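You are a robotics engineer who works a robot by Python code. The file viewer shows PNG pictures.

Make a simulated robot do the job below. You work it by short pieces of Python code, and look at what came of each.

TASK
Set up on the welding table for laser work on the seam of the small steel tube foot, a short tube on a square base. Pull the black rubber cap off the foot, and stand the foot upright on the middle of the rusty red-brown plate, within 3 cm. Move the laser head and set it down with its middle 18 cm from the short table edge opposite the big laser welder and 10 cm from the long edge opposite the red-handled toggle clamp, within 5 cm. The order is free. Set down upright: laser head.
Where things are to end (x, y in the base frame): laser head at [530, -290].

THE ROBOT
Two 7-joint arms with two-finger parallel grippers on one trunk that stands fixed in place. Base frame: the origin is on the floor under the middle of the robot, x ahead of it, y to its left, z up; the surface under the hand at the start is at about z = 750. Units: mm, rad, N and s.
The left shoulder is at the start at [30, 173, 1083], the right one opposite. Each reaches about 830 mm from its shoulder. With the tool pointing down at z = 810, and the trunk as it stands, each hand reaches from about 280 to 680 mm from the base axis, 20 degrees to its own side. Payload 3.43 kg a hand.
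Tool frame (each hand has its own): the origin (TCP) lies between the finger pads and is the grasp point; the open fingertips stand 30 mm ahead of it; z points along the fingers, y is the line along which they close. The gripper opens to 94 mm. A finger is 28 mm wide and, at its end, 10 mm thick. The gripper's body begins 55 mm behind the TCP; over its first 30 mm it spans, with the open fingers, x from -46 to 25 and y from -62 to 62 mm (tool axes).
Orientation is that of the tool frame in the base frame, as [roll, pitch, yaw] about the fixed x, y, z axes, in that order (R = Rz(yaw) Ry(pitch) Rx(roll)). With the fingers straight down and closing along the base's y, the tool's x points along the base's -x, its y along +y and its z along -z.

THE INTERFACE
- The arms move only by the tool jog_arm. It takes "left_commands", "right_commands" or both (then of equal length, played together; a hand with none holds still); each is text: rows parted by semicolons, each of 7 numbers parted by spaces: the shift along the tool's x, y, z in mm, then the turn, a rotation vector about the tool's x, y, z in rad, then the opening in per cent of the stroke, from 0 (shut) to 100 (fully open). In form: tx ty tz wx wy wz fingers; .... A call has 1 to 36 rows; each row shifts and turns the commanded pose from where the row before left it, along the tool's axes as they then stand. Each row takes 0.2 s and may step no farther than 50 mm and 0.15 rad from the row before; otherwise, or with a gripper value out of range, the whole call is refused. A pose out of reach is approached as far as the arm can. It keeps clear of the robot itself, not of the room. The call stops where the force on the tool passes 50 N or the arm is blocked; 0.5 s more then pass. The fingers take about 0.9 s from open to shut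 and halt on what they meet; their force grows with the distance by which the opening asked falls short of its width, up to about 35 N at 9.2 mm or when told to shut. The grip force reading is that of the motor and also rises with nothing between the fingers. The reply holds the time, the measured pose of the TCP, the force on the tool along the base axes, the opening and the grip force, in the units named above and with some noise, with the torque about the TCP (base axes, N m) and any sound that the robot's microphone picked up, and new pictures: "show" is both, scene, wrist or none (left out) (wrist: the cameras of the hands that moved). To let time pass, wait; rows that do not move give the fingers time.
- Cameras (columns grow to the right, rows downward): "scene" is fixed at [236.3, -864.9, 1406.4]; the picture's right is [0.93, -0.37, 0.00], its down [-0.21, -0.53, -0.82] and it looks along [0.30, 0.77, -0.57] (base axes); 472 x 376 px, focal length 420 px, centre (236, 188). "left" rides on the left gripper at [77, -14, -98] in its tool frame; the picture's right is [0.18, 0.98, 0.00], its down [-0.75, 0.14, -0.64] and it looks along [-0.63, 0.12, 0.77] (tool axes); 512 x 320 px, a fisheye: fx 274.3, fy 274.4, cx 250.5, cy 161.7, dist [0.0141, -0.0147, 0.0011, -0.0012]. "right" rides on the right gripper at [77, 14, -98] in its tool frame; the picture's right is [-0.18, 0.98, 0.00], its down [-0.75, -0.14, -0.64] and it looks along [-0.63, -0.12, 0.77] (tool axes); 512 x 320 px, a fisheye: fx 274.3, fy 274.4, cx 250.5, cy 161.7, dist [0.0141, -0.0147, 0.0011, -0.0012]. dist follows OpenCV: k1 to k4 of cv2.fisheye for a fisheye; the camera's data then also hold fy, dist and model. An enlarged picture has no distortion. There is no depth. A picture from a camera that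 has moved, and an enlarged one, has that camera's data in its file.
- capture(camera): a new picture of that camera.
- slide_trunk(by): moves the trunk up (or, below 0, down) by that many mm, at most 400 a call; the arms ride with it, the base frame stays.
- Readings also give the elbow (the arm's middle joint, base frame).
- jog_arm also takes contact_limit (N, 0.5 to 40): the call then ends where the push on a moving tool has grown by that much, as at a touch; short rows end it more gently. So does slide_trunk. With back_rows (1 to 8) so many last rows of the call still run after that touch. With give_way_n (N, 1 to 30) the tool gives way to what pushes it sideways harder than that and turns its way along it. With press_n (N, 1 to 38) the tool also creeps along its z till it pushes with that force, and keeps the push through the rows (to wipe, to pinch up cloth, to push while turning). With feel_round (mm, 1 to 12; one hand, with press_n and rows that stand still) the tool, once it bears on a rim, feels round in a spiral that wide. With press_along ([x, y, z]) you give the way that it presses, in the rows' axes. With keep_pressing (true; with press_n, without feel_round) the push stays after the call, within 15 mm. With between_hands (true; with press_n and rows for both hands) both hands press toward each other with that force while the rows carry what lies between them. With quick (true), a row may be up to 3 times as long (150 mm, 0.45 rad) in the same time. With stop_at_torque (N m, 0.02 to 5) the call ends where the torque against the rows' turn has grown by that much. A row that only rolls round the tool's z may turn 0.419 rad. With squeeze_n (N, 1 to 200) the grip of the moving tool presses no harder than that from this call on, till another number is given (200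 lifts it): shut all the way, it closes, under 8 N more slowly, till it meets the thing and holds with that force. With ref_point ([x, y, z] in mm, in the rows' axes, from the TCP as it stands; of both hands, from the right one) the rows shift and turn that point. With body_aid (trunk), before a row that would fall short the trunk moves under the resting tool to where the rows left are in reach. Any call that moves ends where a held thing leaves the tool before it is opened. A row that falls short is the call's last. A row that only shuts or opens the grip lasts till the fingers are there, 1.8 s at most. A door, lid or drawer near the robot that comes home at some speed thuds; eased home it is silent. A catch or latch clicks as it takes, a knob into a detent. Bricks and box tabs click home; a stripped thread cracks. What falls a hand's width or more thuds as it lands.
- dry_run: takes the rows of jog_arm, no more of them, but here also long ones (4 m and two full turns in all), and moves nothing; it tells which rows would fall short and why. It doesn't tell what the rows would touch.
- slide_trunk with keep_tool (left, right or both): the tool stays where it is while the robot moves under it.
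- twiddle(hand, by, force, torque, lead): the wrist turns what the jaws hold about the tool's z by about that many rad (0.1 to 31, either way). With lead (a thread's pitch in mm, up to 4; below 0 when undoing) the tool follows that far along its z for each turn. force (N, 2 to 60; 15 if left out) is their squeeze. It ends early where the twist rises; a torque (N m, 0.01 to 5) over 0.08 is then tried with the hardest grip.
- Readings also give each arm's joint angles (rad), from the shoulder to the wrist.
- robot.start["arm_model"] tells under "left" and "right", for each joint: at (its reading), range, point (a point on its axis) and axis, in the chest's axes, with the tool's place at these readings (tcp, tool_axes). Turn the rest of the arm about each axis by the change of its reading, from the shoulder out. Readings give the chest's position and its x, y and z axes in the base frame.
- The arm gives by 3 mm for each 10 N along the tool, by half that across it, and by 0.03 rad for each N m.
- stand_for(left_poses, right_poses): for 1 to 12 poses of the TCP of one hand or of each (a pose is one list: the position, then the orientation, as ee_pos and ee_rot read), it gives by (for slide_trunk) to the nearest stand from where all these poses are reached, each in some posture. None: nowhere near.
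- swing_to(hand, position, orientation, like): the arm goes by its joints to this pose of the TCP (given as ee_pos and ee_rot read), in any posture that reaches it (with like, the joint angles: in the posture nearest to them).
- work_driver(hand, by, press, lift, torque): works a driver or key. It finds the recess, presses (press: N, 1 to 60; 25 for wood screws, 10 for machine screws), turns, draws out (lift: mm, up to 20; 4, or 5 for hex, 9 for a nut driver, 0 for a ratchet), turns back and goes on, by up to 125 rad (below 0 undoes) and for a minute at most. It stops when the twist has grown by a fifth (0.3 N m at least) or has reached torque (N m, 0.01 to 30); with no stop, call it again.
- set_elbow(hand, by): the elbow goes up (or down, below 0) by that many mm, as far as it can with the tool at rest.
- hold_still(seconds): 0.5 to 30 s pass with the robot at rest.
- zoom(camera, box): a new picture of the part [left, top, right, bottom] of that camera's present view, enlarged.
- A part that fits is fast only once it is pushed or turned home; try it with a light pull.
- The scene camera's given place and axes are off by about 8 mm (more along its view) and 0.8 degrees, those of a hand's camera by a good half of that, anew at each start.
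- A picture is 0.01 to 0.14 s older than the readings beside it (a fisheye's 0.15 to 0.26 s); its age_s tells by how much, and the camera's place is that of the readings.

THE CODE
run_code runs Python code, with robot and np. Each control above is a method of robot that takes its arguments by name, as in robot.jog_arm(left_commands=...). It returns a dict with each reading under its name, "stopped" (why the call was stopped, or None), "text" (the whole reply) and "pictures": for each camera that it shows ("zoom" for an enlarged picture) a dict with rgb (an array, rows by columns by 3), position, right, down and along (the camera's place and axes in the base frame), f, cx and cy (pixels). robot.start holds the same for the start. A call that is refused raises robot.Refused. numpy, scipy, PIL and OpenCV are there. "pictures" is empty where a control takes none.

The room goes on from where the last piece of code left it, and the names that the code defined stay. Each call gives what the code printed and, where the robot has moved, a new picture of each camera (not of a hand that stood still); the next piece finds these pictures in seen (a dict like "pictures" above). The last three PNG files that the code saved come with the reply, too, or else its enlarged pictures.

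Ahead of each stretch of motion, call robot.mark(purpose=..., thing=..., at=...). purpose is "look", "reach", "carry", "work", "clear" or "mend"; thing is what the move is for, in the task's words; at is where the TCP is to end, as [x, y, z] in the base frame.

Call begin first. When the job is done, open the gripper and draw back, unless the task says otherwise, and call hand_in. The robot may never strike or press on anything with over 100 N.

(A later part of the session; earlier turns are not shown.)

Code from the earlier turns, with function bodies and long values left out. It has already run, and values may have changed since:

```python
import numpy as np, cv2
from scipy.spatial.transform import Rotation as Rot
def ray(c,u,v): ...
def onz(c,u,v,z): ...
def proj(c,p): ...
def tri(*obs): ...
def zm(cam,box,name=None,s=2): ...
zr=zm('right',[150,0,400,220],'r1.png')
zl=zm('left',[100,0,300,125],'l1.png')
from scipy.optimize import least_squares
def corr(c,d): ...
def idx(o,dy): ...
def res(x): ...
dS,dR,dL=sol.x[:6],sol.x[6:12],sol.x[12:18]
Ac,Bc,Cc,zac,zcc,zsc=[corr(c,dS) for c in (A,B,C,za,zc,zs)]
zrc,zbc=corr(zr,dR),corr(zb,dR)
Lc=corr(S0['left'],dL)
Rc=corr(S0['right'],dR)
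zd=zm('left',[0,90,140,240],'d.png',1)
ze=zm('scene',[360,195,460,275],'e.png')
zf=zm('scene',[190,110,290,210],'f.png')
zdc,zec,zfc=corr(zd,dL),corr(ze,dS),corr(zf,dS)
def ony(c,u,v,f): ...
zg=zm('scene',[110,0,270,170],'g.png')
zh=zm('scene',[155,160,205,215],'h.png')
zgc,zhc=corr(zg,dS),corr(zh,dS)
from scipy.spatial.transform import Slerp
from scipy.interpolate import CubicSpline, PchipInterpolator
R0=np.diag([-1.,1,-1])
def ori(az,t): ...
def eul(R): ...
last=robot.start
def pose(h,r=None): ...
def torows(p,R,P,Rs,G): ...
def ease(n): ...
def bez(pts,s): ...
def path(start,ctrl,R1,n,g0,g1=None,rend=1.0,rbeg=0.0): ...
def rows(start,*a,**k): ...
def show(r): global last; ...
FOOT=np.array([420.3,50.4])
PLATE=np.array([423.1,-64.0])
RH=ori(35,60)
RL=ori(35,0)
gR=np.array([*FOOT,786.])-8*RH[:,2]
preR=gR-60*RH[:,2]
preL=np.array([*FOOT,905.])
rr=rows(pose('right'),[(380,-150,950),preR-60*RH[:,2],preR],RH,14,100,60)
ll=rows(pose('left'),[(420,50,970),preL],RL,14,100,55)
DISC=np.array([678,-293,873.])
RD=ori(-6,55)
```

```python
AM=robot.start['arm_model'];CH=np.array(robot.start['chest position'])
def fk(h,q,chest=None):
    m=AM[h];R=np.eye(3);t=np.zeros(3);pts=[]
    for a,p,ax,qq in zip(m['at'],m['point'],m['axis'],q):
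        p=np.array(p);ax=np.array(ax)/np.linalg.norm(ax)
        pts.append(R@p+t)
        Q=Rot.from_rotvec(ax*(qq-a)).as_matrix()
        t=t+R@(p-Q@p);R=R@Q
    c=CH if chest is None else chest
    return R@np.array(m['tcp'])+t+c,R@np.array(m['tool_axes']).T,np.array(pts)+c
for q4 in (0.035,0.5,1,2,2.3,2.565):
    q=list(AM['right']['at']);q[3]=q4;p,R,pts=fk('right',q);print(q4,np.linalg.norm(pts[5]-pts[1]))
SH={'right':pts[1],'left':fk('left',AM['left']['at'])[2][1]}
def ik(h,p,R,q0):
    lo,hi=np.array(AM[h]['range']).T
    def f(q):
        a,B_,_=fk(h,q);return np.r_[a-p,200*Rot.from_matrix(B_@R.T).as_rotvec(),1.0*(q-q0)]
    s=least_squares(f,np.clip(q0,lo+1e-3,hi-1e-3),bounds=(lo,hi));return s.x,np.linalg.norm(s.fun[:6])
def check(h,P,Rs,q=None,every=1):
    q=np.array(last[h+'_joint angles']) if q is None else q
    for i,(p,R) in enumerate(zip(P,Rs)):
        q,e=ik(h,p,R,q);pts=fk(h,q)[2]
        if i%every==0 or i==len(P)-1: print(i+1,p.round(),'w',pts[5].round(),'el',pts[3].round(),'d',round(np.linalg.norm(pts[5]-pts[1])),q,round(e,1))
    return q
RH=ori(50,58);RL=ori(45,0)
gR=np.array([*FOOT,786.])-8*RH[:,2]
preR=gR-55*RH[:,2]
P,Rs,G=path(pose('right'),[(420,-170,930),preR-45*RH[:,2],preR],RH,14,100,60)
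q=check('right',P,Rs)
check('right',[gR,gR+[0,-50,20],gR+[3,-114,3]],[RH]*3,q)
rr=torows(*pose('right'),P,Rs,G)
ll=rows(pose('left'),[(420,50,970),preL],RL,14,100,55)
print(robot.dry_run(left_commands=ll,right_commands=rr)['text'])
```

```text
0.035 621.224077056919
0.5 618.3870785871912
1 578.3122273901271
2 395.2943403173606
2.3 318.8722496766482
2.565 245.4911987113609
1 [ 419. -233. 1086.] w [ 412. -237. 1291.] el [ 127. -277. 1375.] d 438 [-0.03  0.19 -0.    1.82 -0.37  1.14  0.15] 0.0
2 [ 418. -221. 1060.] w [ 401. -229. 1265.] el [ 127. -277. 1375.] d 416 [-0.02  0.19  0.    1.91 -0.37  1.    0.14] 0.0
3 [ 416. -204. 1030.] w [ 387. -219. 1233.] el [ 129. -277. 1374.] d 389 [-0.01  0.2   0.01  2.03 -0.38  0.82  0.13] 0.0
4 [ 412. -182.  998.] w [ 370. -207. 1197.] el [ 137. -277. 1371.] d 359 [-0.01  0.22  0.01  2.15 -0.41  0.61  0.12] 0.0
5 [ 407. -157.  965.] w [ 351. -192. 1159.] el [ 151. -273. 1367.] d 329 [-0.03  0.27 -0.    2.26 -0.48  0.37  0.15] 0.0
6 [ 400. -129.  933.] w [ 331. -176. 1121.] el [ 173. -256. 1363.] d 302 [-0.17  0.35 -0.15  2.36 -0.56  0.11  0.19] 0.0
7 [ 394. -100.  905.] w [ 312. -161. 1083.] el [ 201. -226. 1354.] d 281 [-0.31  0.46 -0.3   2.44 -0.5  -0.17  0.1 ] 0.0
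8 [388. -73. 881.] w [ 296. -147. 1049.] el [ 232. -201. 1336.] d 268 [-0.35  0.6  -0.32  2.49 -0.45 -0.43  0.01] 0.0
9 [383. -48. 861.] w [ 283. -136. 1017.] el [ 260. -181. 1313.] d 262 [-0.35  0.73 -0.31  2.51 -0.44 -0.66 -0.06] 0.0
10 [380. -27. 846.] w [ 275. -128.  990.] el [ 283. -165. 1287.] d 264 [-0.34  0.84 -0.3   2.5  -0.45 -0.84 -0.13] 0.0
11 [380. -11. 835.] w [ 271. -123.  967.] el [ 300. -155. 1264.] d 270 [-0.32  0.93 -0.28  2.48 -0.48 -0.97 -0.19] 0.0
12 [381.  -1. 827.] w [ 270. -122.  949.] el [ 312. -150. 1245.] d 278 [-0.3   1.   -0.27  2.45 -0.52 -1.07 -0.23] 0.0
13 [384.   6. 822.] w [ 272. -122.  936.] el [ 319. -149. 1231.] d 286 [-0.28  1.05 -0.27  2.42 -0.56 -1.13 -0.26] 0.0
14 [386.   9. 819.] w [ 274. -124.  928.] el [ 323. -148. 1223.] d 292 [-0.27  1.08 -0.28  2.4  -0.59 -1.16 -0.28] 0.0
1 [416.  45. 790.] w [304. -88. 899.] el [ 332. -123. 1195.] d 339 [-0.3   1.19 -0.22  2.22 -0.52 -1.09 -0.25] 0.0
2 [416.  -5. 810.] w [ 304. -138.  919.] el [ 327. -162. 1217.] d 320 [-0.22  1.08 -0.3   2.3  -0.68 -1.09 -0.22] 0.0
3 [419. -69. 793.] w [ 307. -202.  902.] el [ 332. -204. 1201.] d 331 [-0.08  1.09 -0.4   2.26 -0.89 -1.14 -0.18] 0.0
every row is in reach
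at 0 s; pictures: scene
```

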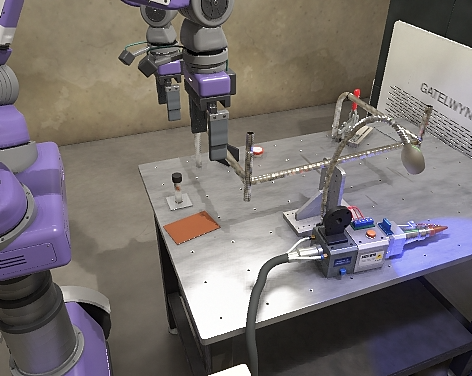

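```python
robot.mark(purpose='reach',thing='steel tube foot and its black rubber cap',at=[float(a) for a in preR])
show(robot.jog_arm(left_commands=ll,right_commands=rr))
z_r=zm('right',[150,40,350,240],'r.png',1)
z_l=zm('left',[150,40,350,240],'l.png',1)
z_s=zm('scene',[110,110,250,250],'s.png')
```

```text
time_s: 3.3
left_ee_pos: [420.1, 50.9, 906.0]
left_ee_rot: [3.136, -0.003, -2.354]
left_wrist_force: [-0.2, -0.2, 0.6]
left_moment: [0.02, 0.03, -0.01]
left_width: 52.3
left_grip_force: 0.0
left_joint angles: [-0.618, 0.733, -0.391, 1.936, -0.127, 0.63, 1.201]
left_elbow: [232.9, 129.0, 1328.9]
right_ee_pos: [385.2, 8.7, 819.2]
right_ee_rot: [-3.136, 1.01, -2.265]
right_wrist_force: [0.3, -0.5, 0.0]
right_moment: [0.01, 0.0, 0.02]
right_width: 56.0
right_grip_force: 0.1
right_joint angles: [-0.375, 1.108, -0.374, 2.395, -0.597, -1.216, -0.188]
right_elbow: [316.4, -119.8, 1223.6]
left joints allow a turn about the tool's z of: [5.061, -2.618]
right joints allow a turn about the tool's z of: [5.76, -3.316]
trunk travel left (down, up): [-200.0, 210.0]
chest position: [1.7, 0.4, 1082.6]
chest axes: [[1.0, 0.0, 0.0], [0.0, 1.0, 0.0001], [0.0, -0.0001, 1.0]]
at 3 s; pictures: scene, right, left, r.png, l.png, s.png
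```

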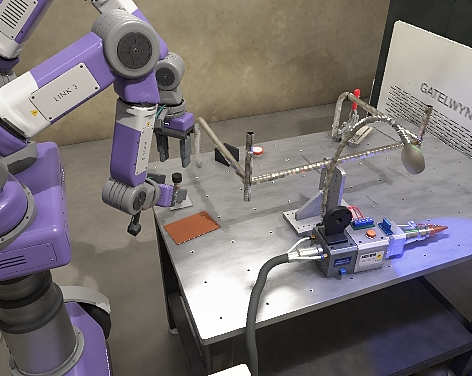

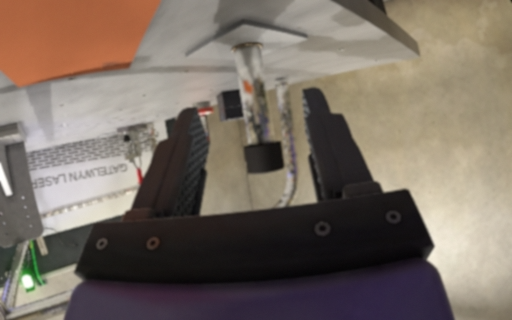

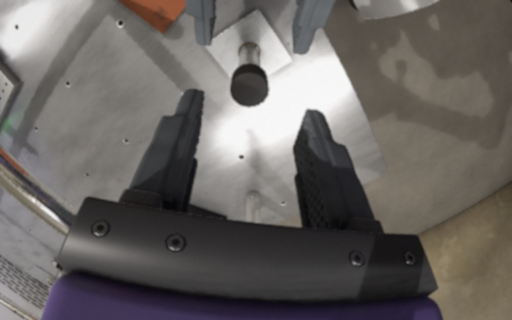

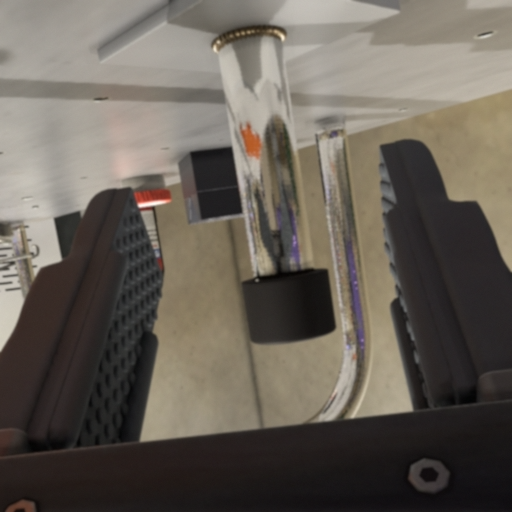

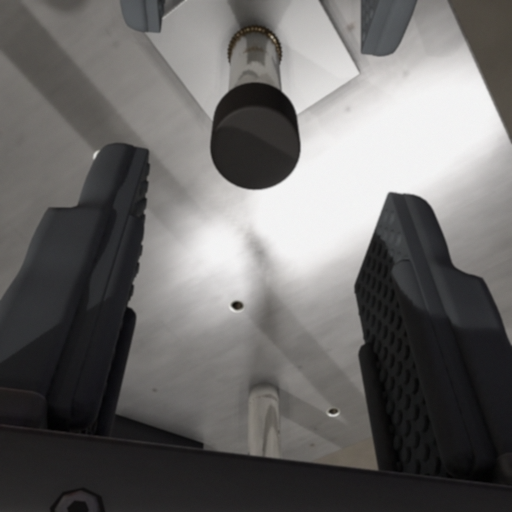

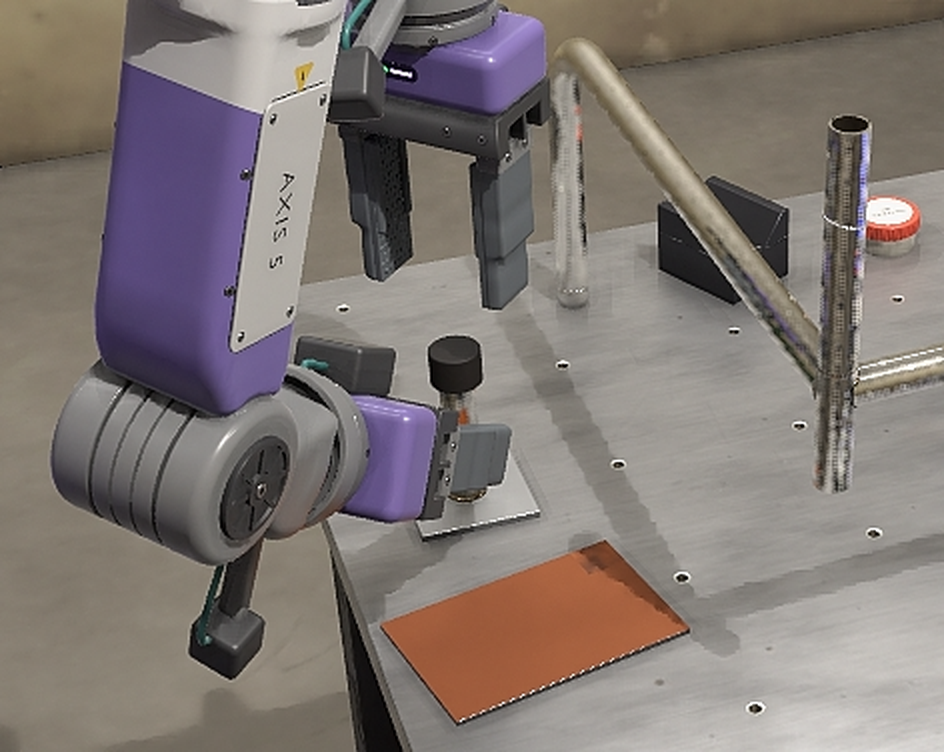

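```python
def mount(d,c0):
    M=np.array([c0['right'],c0['down'],c0['along']]);return M@d[:3],M@d[3:]
mL,mR=mount(dL,zl),mount(dR,zr)
def hc(c,m):
    M=np.array([c['right'],c['down'],c['along']]).T;return corr(c,np.r_[M@m[0],M@m[1]])
for cl,cr in((z_l,z_r),(hc(z_l,mL),hc(z_r,mR))):
    print('seam',tri((cl,255,48),(cr,249,42)))
    print('cap',tri((cl,255,145),(cr,292,332)))
    print('corner',tri((cl,360,72),(cr,399,9)))
    print([ (z,proj(cr,(420.3-12.7*.64,50.4-12.7*.77,z)).round()) for z in (817,820,834,837)])
    print('tips',[proj(cr,pose('right')[0]+pose('right')[1]@[14,s*28,30]) for s in(-1,1)],[proj(cl,pose('left')[0]+pose('left')[1]@[14,s*26,30]) for s in(-1,1)])
```

```text
seam (array([416.5,  49.2, 755. ]), [0.2, 0.2])
cap (array([418.2,  51.1, 835. ]), [0.1, 0.1])
corner (array([388.4,  80.4, 752.3]), [0.5, 0.5])
[(817, array([272., 275.])), (820, array([274., 286.])), (834, array([282., 337.])), (837, array([283., 348.]))]
tips [array([127.36, 190.69]), array([373.14, 148.65])] [array([143.04, 150.16]), array([373.94, 189.65])]
seam (array([418. ,  48.2, 755.5]), [0.3, 0.3])
cap (array([418.9,  49.3, 836.4]), [0.1, 0.1])
corner (array([389.9,  79. , 752.9]), [0.4, 0.4])
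[(817, array([279., 269.])), (820, array([280., 280.])), (834, array([288., 331.])), (837, array([289., 341.]))]
tips [array([136.42, 184.52]), array([379.53, 143.49])] [array([146.47, 151.12]), array([382.98, 192.69])]
at 3 s; pictures: none, as the robot has not moved
```

```python
FOOT=np.array([419.0,49.6])
gR=np.array([*FOOT,786.])-7*RH[:,2];gL=np.array([*FOOT,851.])
Z='0 0 0 0 0 0 %g'
rr=rows(pose('right'),[gR],RH,5,60)+'; '+Z%0+'; '+Z%0
ll=rows(pose('left'),[gL],RL,5,55)+'; '+Z%55+'; '+Z%0
print(robot.dry_run(left_commands=ll,right_commands=rr)['text'])
robot.mark(purpose='reach',thing='steel tube foot and its black rubber cap',at=[float(a) for a in gR])
show(robot.jog_arm(left_commands=ll,right_commands=rr))
z_s=zm('scene',[140,140,220,220],'s.png')
```

```text
every row is in reach
time_s: 6.5
left_ee_pos: [419.7, 49.9, 849.7]
left_ee_rot: [-3.139, 0.003, -2.354]
left_wrist_force: [0.2, 0.1, -0.3]
left_mean force: [-0.35, 0.34, 0.09]
left_moment: [0.03, -0.01, 0.01]
left_width: 24.3
left_grip_force: 34.8
left_joint angles: [-0.567, 0.86, -0.374, 1.943, -0.115, 0.483, 1.194]
left_elbow: [261.2, 113.5, 1305.7]
right_ee_pos: [415.9, 44.3, 789.5]
right_ee_rot: [-3.139, 1.013, -2.268]
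right_wrist_force: [0.4, 0.0, 0.7]
right_mean force: [0.03, 0.03, 0.28]
right_moment: [0.02, 0.03, 0.0]
right_width: 21.0
right_grip_force: 35.2
right_joint angles: [-0.4, 1.218, -0.318, 2.213, -0.525, -1.14, -0.145]
right_elbow: [324.8, -93.9, 1197.4]
left joints allow a turn about the tool's z of: [5.061, -2.618]
right joints allow a turn about the tool's z of: [5.76, -3.142]
trunk travel left (down, up): [-200.0, 210.0]
chest position: [0.3, 0.0, 1083.9]
chest axes: [[1.0, 0.0, 0.0], [0.0, 1.0, 0.0], [0.0, 0.0, 1.0]]
at 7 s; pictures: scene, right, left, s.png
```

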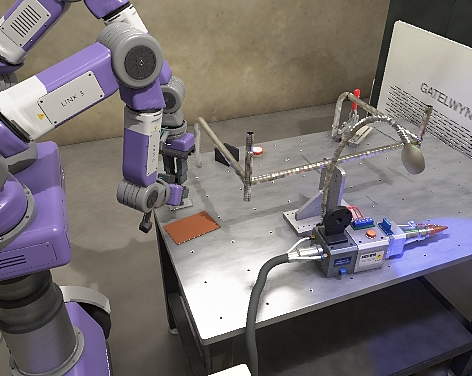

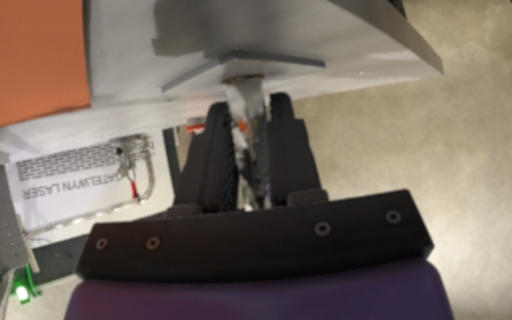

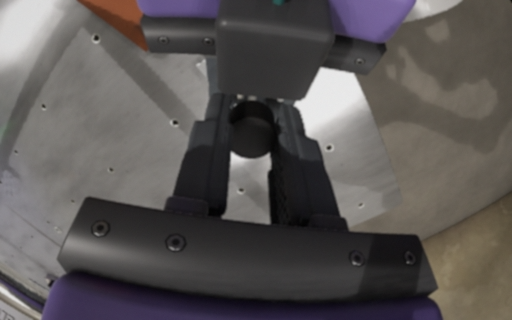

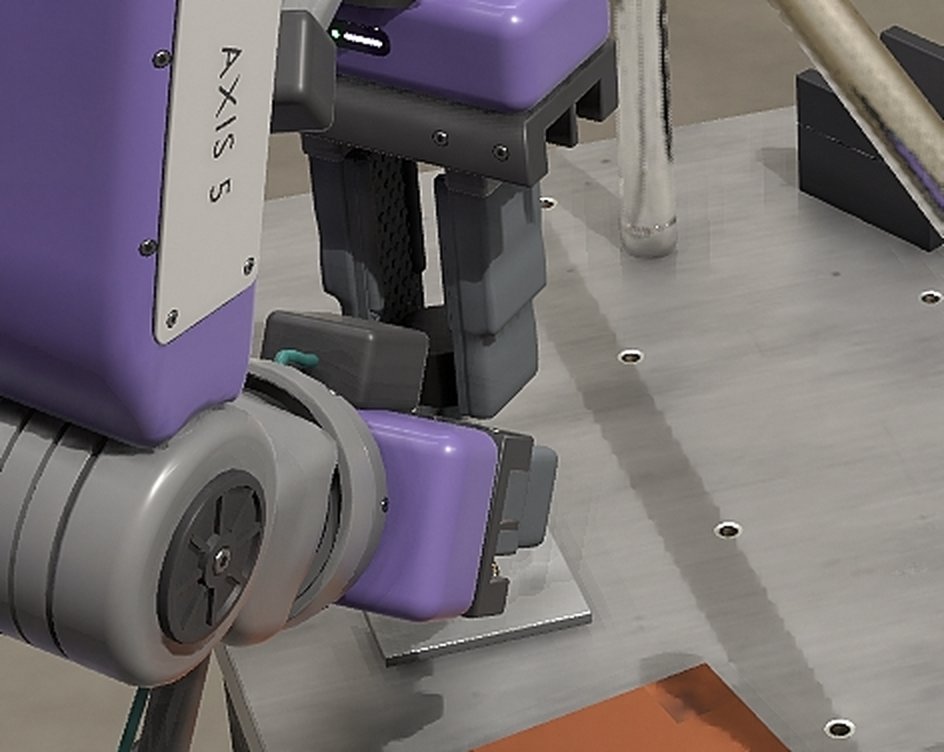

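```python
z_r=zm('right',[180,50,330,220],'r.png',2)
z_l=zm('left',[190,60,320,190],'l.png',1)
```

```text
at 7 s; pictures: r.png, l.png
```

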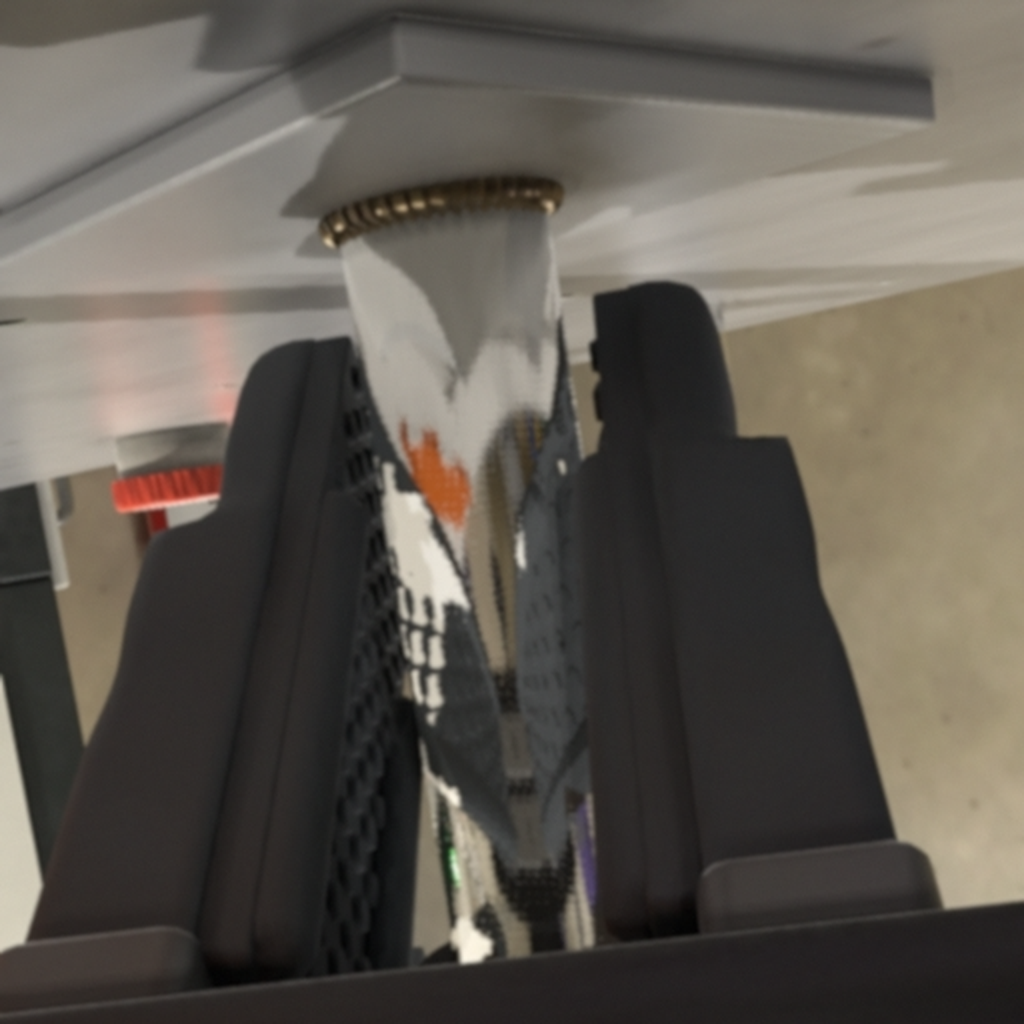

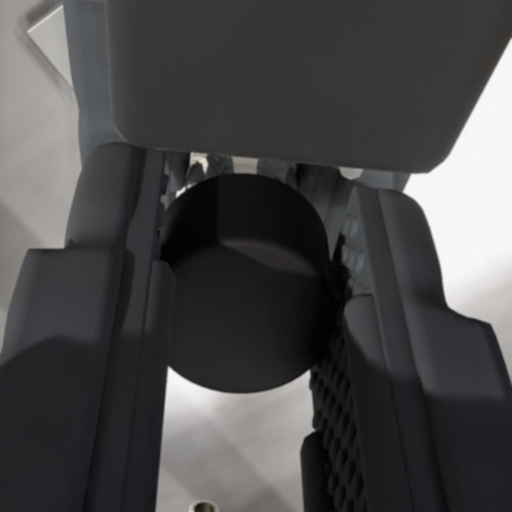

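```python
p,R=pose('left')
robot.mark(purpose='work',thing='black rubber cap',at=[float(p[0]),float(p[1]),float(p[2]+45)])
ll='; '.join('0 0 %g 0 0 0 0'%(-d) for d in (2,3,3,4,4,5,6,7,7,4))
show(robot.jog_arm(left_commands=ll))
z_s=zm('scene',[140,130,220,220],'s.png')
z_l=zm('left',[170,20,330,190],'l.png',1)
```

```text
time_s: 9.0
left_ee_pos: [418.9, 50.6, 894.9]
left_ee_rot: [-3.139, 0.003, -2.354]
left_wrist_force: [0.0, 0.8, 0.3]
left_moment: [0.03, -0.01, 0.0]
left_width: 24.3
left_grip_force: 34.8
left_joint angles: [-0.614, 0.756, -0.393, 1.948, -0.12, 0.586, 1.197]
left_elbow: [239.7, 123.9, 1328.5]
right_ee_pos: [415.8, 44.3, 789.5]
right_ee_rot: [-3.139, 1.013, -2.268]
right_wrist_force: [0.3, 0.2, -0.1]
right_moment: [-0.01, 0.03, 0.01]
right_width: 21.0
right_grip_force: 34.8
right_joint angles: [-0.4, 1.218, -0.318, 2.213, -0.527, -1.14, -0.145]
right_elbow: [324.8, -93.9, 1197.4]
left joints allow a turn about the tool's z of: [5.061, -2.618]
trunk travel left (down, up): [-200.0, 210.0]
chest position: [0.3, 0.0, 1083.9]
chest axes: [[1.0, 0.0, 0.0], [0.0, 1.0, 0.0], [0.0, 0.0, 1.0]]
heard: pop
at 9 s; pictures: scene, left, s.png, l.png
```

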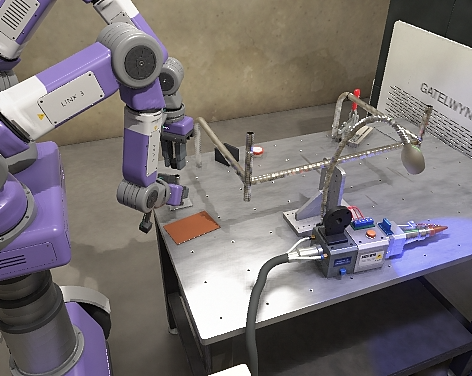

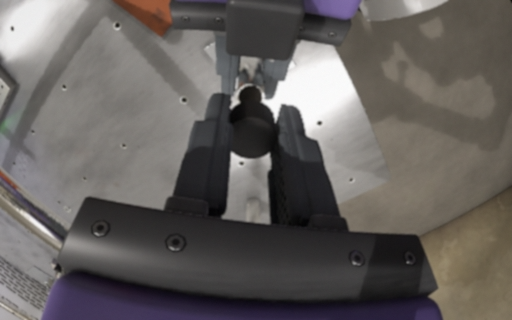

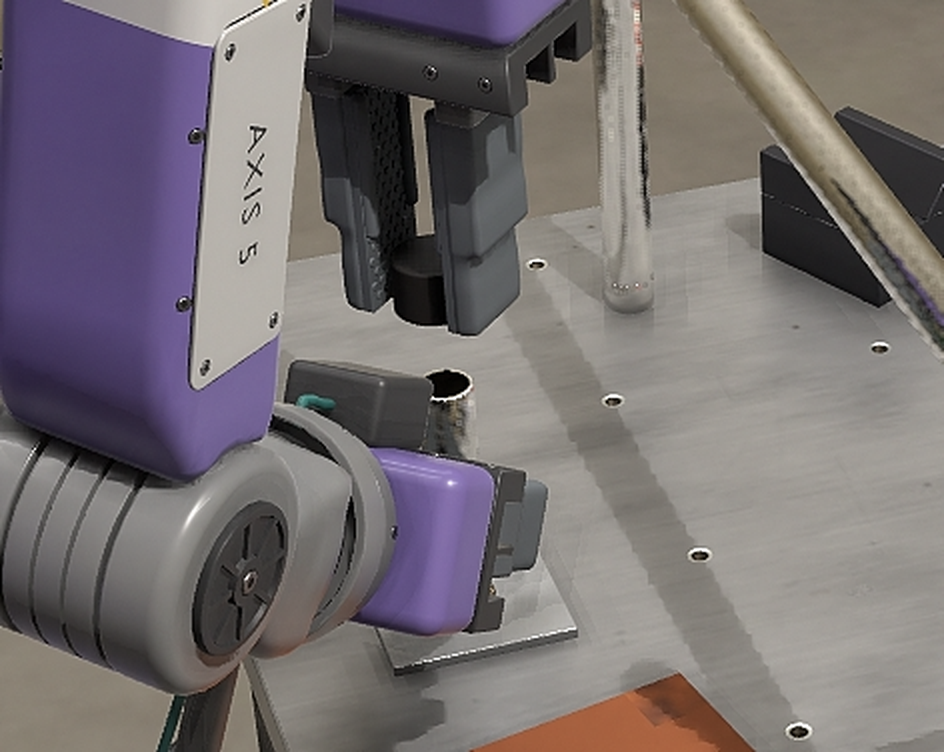

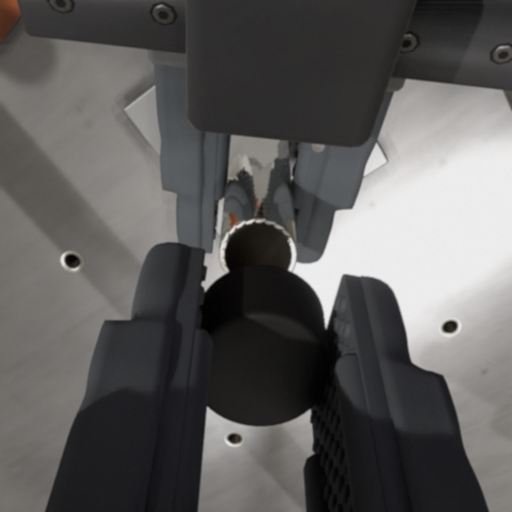

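```python
pR,RR=pose('right');pL,RLm=pose('left')
tR=pR+np.r_[PLATE+[-0.7,-0.5]-FOOT,3.0]
tL=np.array([422,100,781.])
rr=rows((pR,RR),[pR+[0,0,35],tR+[0,0,40],tR+[0,0,5]],RR,9,0)
ll=rows((pL,RLm),[(422,100,905),(422,100,880),tL+[0,0,5]],RLm,9,0)
print(robot.dry_run(left_commands=ll,right_commands=rr)['text'])
robot.mark(purpose='carry',thing='steel tube foot (and its cap to the table)',at=[float(a) for a in tR])
show(robot.jog_arm(left_commands=ll,right_commands=rr))
z_s=zm('scene',[135,150,235,255],'s.png')
z_r=zm('right',[130,10,370,160],'r.png',1)
```

```text
every row is in reach
time_s: 11.1
left_ee_pos: [422.4, 99.5, 786.0]
left_ee_rot: [-3.139, 0.003, -2.354]
left_wrist_force: [0.0, 0.0, 0.5]
left_moment: [-0.01, -0.02, -0.03]
left_width: 24.3
left_grip_force: 35.0
left_joint angles: [-0.4, 0.974, -0.372, 1.939, -0.124, 0.323, 1.08]
left_elbow: [299.1, 134.3, 1260.1]
right_ee_pos: [420.2, -67.1, 799.6]
right_ee_rot: [-3.139, 1.013, -2.268]
right_wrist_force: [1.0, 0.2, -1.7]
right_moment: [-0.01, 0.04, -0.01]
right_width: 21.0
right_grip_force: 34.9
right_joint angles: [-0.187, 1.107, -0.492, 2.257, -0.88, -1.196, -0.101]
right_elbow: [330.4, -176.3, 1205.3]
left joints allow a turn about the tool's z of: [4.887, -2.967]
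right joints allow a turn about the tool's z of: [6.283, -3.84]
trunk travel left (down, up): [-200.0, 210.0]
chest position: [-0.7, -0.7, 1082.6]
chest axes: [[1.0, 0.0, -0.0002], [0.0, 1.0, 0.0], [0.0002, 0.0, 1.0]]
at 11 s; pictures: scene, right, left, s.png, r.png
```

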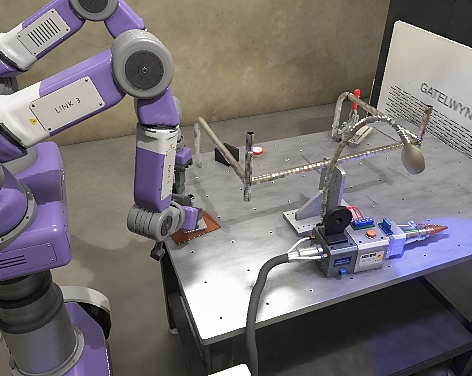

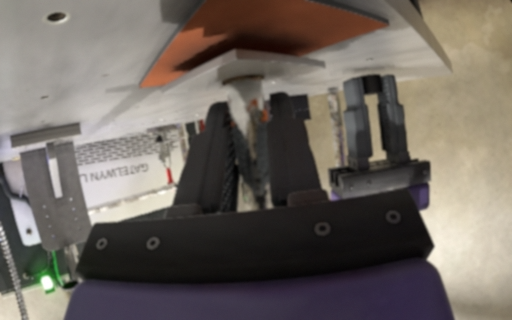

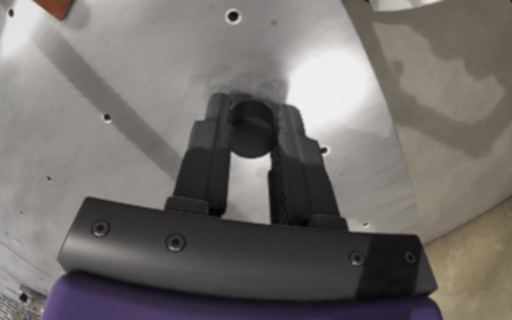

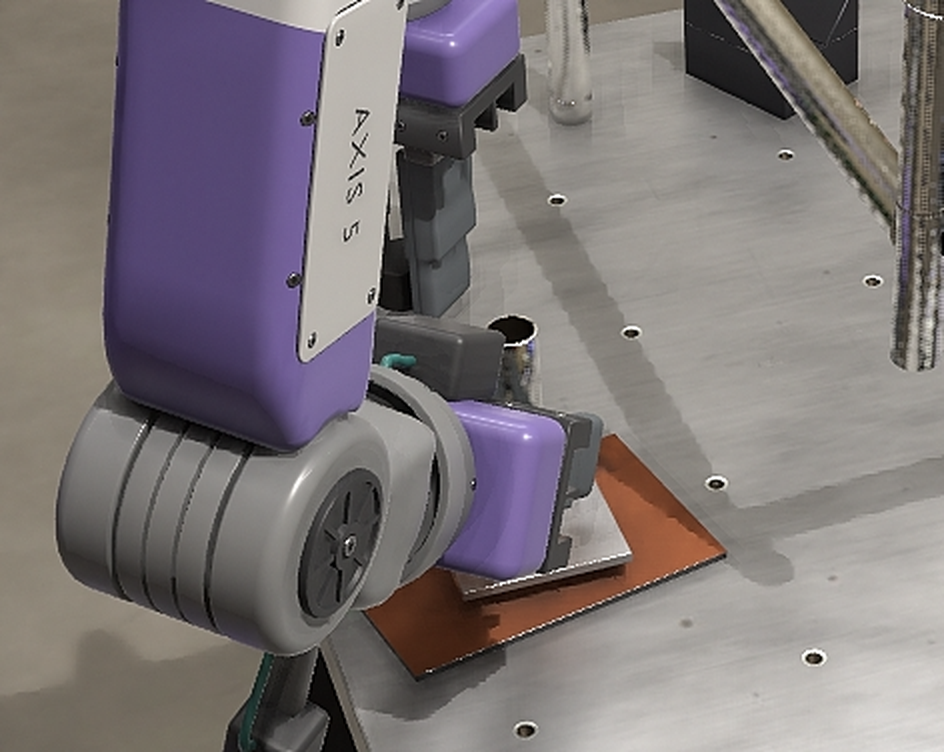

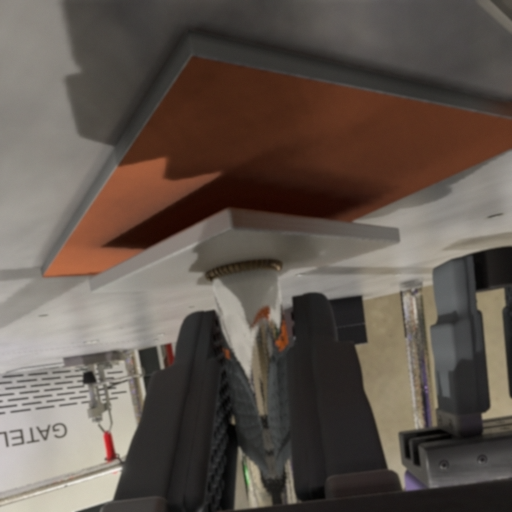

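```python
pR,RR=pose('right');pL,RLm=pose('left')
n=4
rr=torows(pR,RR,[pR+np.array([0,-1.5,-8.0])*s for s in (.35,.65,.85,1)],[RR]*n,[0]*n)
ll=torows(pL,RLm,[pL+np.array([0,0,-5.8])*s for s in (.35,.65,.85,1)],[RLm]*n,[0]*n)
show(robot.jog_arm(left_commands=ll,right_commands=rr,contact_limit=4))
z_r=zm('right',[130,10,400,160],'r.png',2)
```

```text
time_s: 12.7
left_ee_pos: [421.4, 98.2, 781.1]
left_ee_rot: [-3.137, 0.003, -2.354]
left_wrist_force: [-0.8, 0.4, 0.2]
left_moment: [0.0, 0.01, 0.02]
left_width: 24.3
left_grip_force: 34.8
left_joint angles: [-0.398, 0.988, -0.37, 1.936, -0.122, 0.314, 1.082]
left_elbow: [298.9, 131.4, 1258.0]
right_ee_pos: [418.8, -70.7, 792.8]
right_ee_rot: [-3.139, 1.013, -2.268]
right_wrist_force: [0.6, -0.5, -0.7]
right_moment: [0.06, 0.0, 0.03]
right_width: 21.0
right_grip_force: 35.1
right_joint angles: [-0.171, 1.127, -0.49, 2.244, -0.883, -1.206, -0.11]
right_elbow: [329.8, -177.5, 1198.2]
left joints allow a turn about the tool's z of: [4.887, -2.967]
right joints allow a turn about the tool's z of: [6.283, -3.84]
trunk travel left (down, up): [-200.0, 210.0]
chest position: [-1.0, -0.7, 1082.6]
chest axes: [[1.0, 0.0, 0.0001], [0.0, 1.0, 0.0], [-0.0001, 0.0, 1.0]]
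stopped in row 4 (right hand): the force on the tool changed by as much as was asked; the commanded pose now lies on the row's line, as far along as the tool got
at 13 s; pictures: scene, right, left, r.png
```

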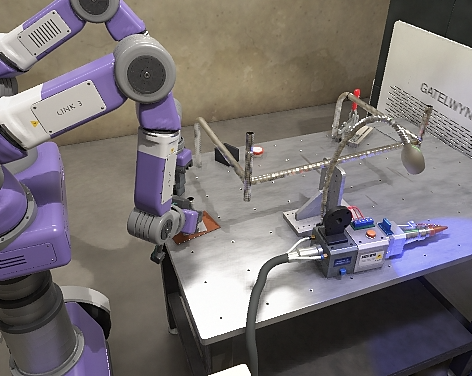

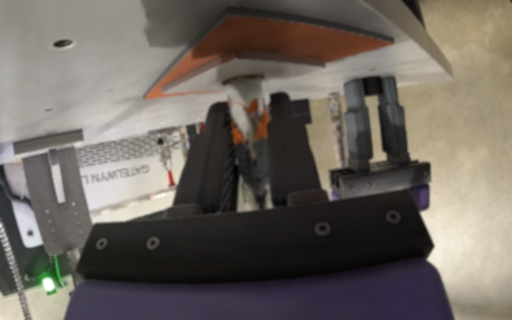

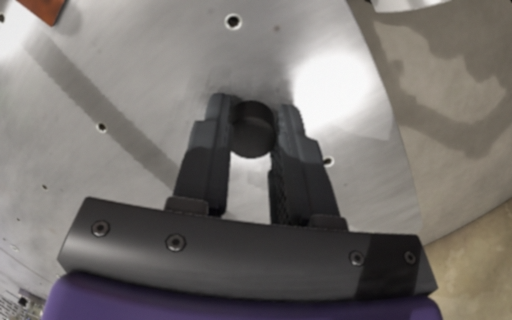

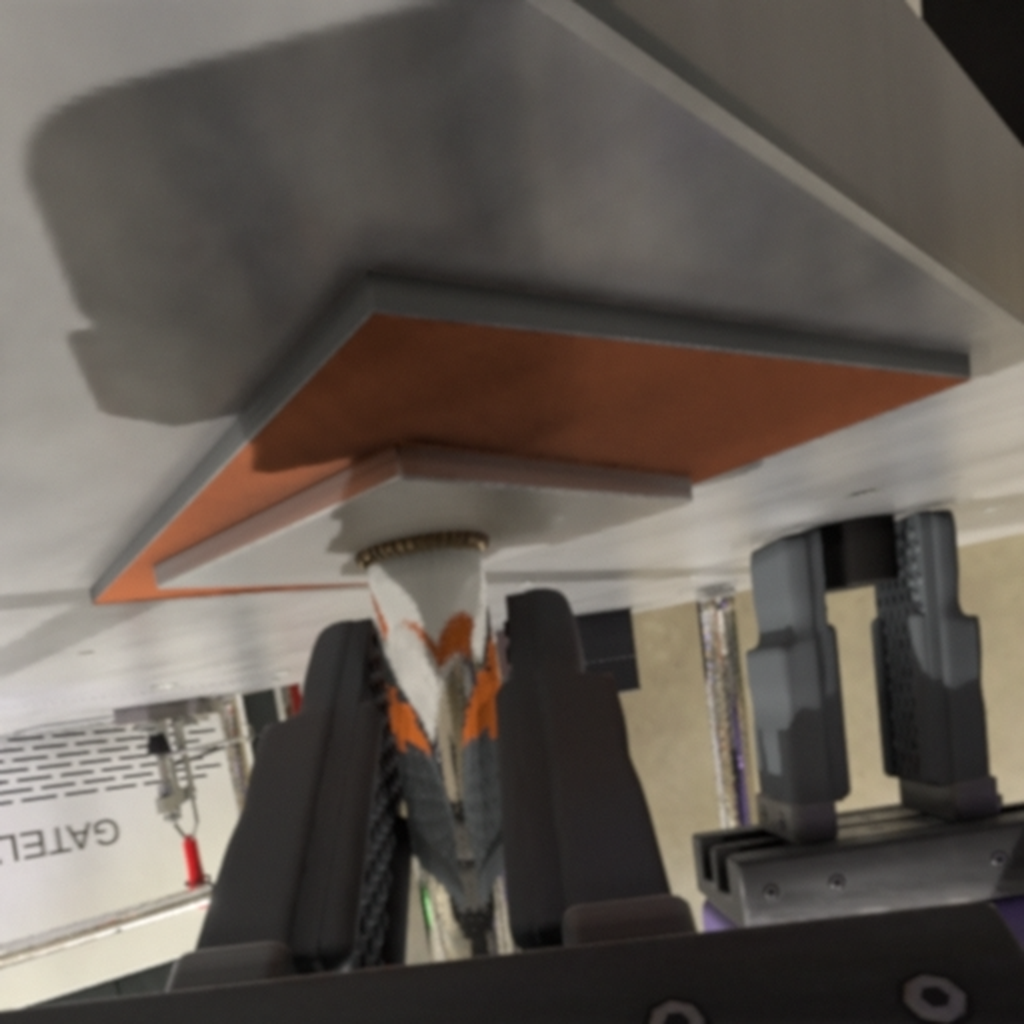

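```python
pR,RR=pose('right');pL,RLm=pose('left')
DISC=np.array([678,-293,875.]);RD=ori(-6,55)
preD=DISC-85*RD[:,2]+[0,0,3]
def spl(pts,ts,S):
    f=CubicSpline(ts,np.array(pts,float),bc_type='natural');return [f(s) for s in S]
N=17
S=ease(N)
b=pR-55*RR[:,2]
pts=[pR,b,(392,-175,865),(450,-255,910),(540,-280,932),preD]
d=np.r_[0,np.cumsum(np.linalg.norm(np.diff(np.array(pts,float),axis=0),axis=1))];d/=d[-1]
P=spl(pts,d,S)
sl=Slerp([0,1],Rot.from_matrix([RR,RD]))
Rs=[sl(np.clip((s-0.14)/0.76,0,1)).as_matrix() for s in S]
G=[55 if s<0.5 else 32 for s in S]
q=check('right',P,Rs)
rr=Z%55+'; '+torows(pR,RR,P,Rs,G)
Pl,Rl,Gl=path((pL,RLm),[pL+[0,0,120],(400,170,960)],RLm,9,50)
ll=Z%50+'; '+torows(pL,RLm,Pl,Rl,Gl)+'; '+'; '.join([Z%50]*(N-9))
print(robot.dry_run(left_commands=ll,right_commands=rr)['text'])
check('right',[DISC,DISC+[-120,5,20],DISC+[-240,9,20],DISC+[-240,9,0]],[RD]*4,q)
```

```text
1 [412. -77. 799.] w [ 300. -210.  907.] el [ 332. -183. 1204.] d 322 [-0.16  1.1  -0.51  2.29 -0.9  -1.23 -0.13] 0.0
2 [402. -87. 807.] w [ 290. -220.  916.] el [ 329. -190. 1211.] d 311 [-0.15  1.07 -0.53  2.33 -0.93 -1.24 -0.14] 0.0
3 [ 392. -101.  818.] w [ 280. -234.  926.] el [ 324. -200. 1221.] d 299 [-0.14  1.03 -0.57  2.37 -0.98 -1.26 -0.15] 0.0
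4 [ 385. -119.  831.] w [ 267. -247.  940.] el [ 316. -212. 1233.] d 285 [-0.12  0.98 -0.6   2.42 -1.   -1.27 -0.15] 0.0
5 [ 384. -141.  845.] w [ 257. -259.  955.] el [ 306. -224. 1248.] d 273 [-0.11  0.92 -0.64  2.47 -0.99 -1.27 -0.13] 0.0
6 [ 389. -167.  860.] w [ 253. -272.  971.] el [ 292. -235. 1266.] d 267 [-0.1   0.85 -0.68  2.49 -0.98 -1.25 -0.08] 0.0
7 [ 399. -194.  875.] w [ 254. -285.  987.] el [ 277. -244. 1282.] d 267 [-0.1   0.77 -0.72  2.49 -0.97 -1.2  -0.02] 0.0
8 [ 414. -219.  889.] w [ 260. -296. 1001.] el [ 263. -249. 1297.] d 272 [-0.11  0.71 -0.74  2.47 -0.94 -1.14  0.05] 0.0
9 [ 433. -242.  901.] w [ 273. -302. 1015.] el [ 251. -250. 1309.] d 282 [-0.13  0.66 -0.76  2.44 -0.88 -1.06  0.13] 0.0
10 [ 456. -259.  913.] w [ 292. -303. 1027.] el [ 243. -246. 1317.] d 296 [-0.17  0.63 -0.76  2.38 -0.8  -0.97  0.19] 0.0
11 [ 483. -269.  922.] w [ 316. -298. 1037.] el [ 242. -238. 1321.] d 314 [-0.21  0.62 -0.75  2.32 -0.7  -0.87  0.24] 0.0
12 [ 511. -276.  929.] w [ 343. -289. 1045.] el [ 245. -226. 1321.] d 334 [-0.26  0.64 -0.75  2.24 -0.59 -0.78  0.28] 0.0
13 [ 538. -280.  932.] w [ 370. -278. 1049.] el [ 253. -212. 1317.] d 356 [-0.3   0.69 -0.75  2.16 -0.47 -0.69  0.31] 0.0
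14 [ 562. -282.  932.] w [ 394. -268. 1049.] el [ 263. -197. 1309.] d 377 [-0.34  0.74 -0.75  2.08 -0.37 -0.62  0.33] 0.0
15 [ 582. -284.  930.] w [ 415. -266. 1048.] el [ 271. -194. 1301.] d 396 [-0.32  0.78 -0.74  2.   -0.35 -0.57  0.35] 0.0
16 [ 598. -285.  928.] w [ 431. -267. 1046.] el [ 278. -194. 1293.] d 412 [-0.3   0.8  -0.72  1.93 -0.36 -0.54  0.37] 0.0
17 [ 609. -286.  927.] w [ 442. -268. 1044.] el [ 282. -195. 1287.] d 423 [-0.28  0.82 -0.71  1.88 -0.37 -0.51  0.39] 0.0
every row is in reach
1 [ 678. -293.  875.] w [ 511. -275.  993.] el [ 326. -203. 1217.] d 498 [-0.13  1.05 -0.6   1.52 -0.4  -0.41  0.46] 0.0
2 [ 558. -288.  895.] w [ 391. -270. 1013.] el [ 286. -196. 1283.] d 379 [-0.28  0.84 -0.73  2.07 -0.32 -0.71  0.32] 0.0
3 [ 438. -284.  895.] w [ 271. -266. 1013.] el [ 263. -209. 1307.] d 266 [-0.29  0.73 -0.81  2.49 -0.32 -1.04  0.19] 0.0
4 [ 438. -284.  875.] w [ 271. -266.  993.] el [ 282. -208. 1286.] d 272 [-0.25  0.81 -0.77  2.47 -0.31 -1.1   0.2 ] 0.0
at 13 s; pictures: scene
```

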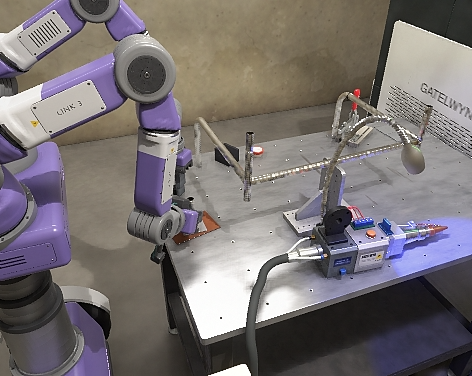

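```python
rr_=rr.split('; ');ll_=ll.split('; ')
robot.mark(purpose='reach',thing='laser head (after letting go of foot and cap)',at=[float(a) for a in preD])
show(robot.jog_arm(left_commands=ll,right_commands=rr))
z_s=zm('scene',[135,150,235,255],'s.png')
z_r=zm('right',[160,20,340,200],'r.png',2)
z_s2=zm('scene',[230,110,400,270],'s2.png')
```

```text
time_s: 17.2
left_ee_pos: [401.3, 171.5, 960.9]
left_ee_rot: [-3.137, 0.003, -2.354]
left_wrist_force: [-0.4, 0.5, -0.6]
left_moment: [0.02, 0.0, -0.01]
left_width: 47.5
left_grip_force: 0.0
left_joint angles: [-0.51, 0.433, -0.511, 2.065, -0.216, 0.716, 0.99]
left_elbow: [182.9, 208.4, 1368.9]
right_ee_pos: [611.9, -284.5, 925.8]
right_ee_rot: [3.13, 0.955, 3.032]
right_wrist_force: [-0.1, -0.3, 0.0]
right_moment: [0.0, 0.01, 0.0]
right_width: 30.1
right_grip_force: 0.0
right_joint angles: [-0.258, 0.822, -0.67, 1.861, -0.368, -0.496, 0.375]
right_elbow: [281.3, -202.8, 1283.2]
left joints allow a turn about the tool's z of: [4.712, -3.142]
right joints allow a turn about the tool's z of: [5.76, -5.061]
trunk travel left (down, up): [-200.0, 210.0]
chest position: [-0.9, -0.7, 1082.2]
chest axes: [[1.0, 0.0, 0.0], [0.0, 1.0, 0.0], [0.0, 0.0, 1.0]]
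at 17 s; pictures: scene, right, left, s.png, r.png, s2.png
```

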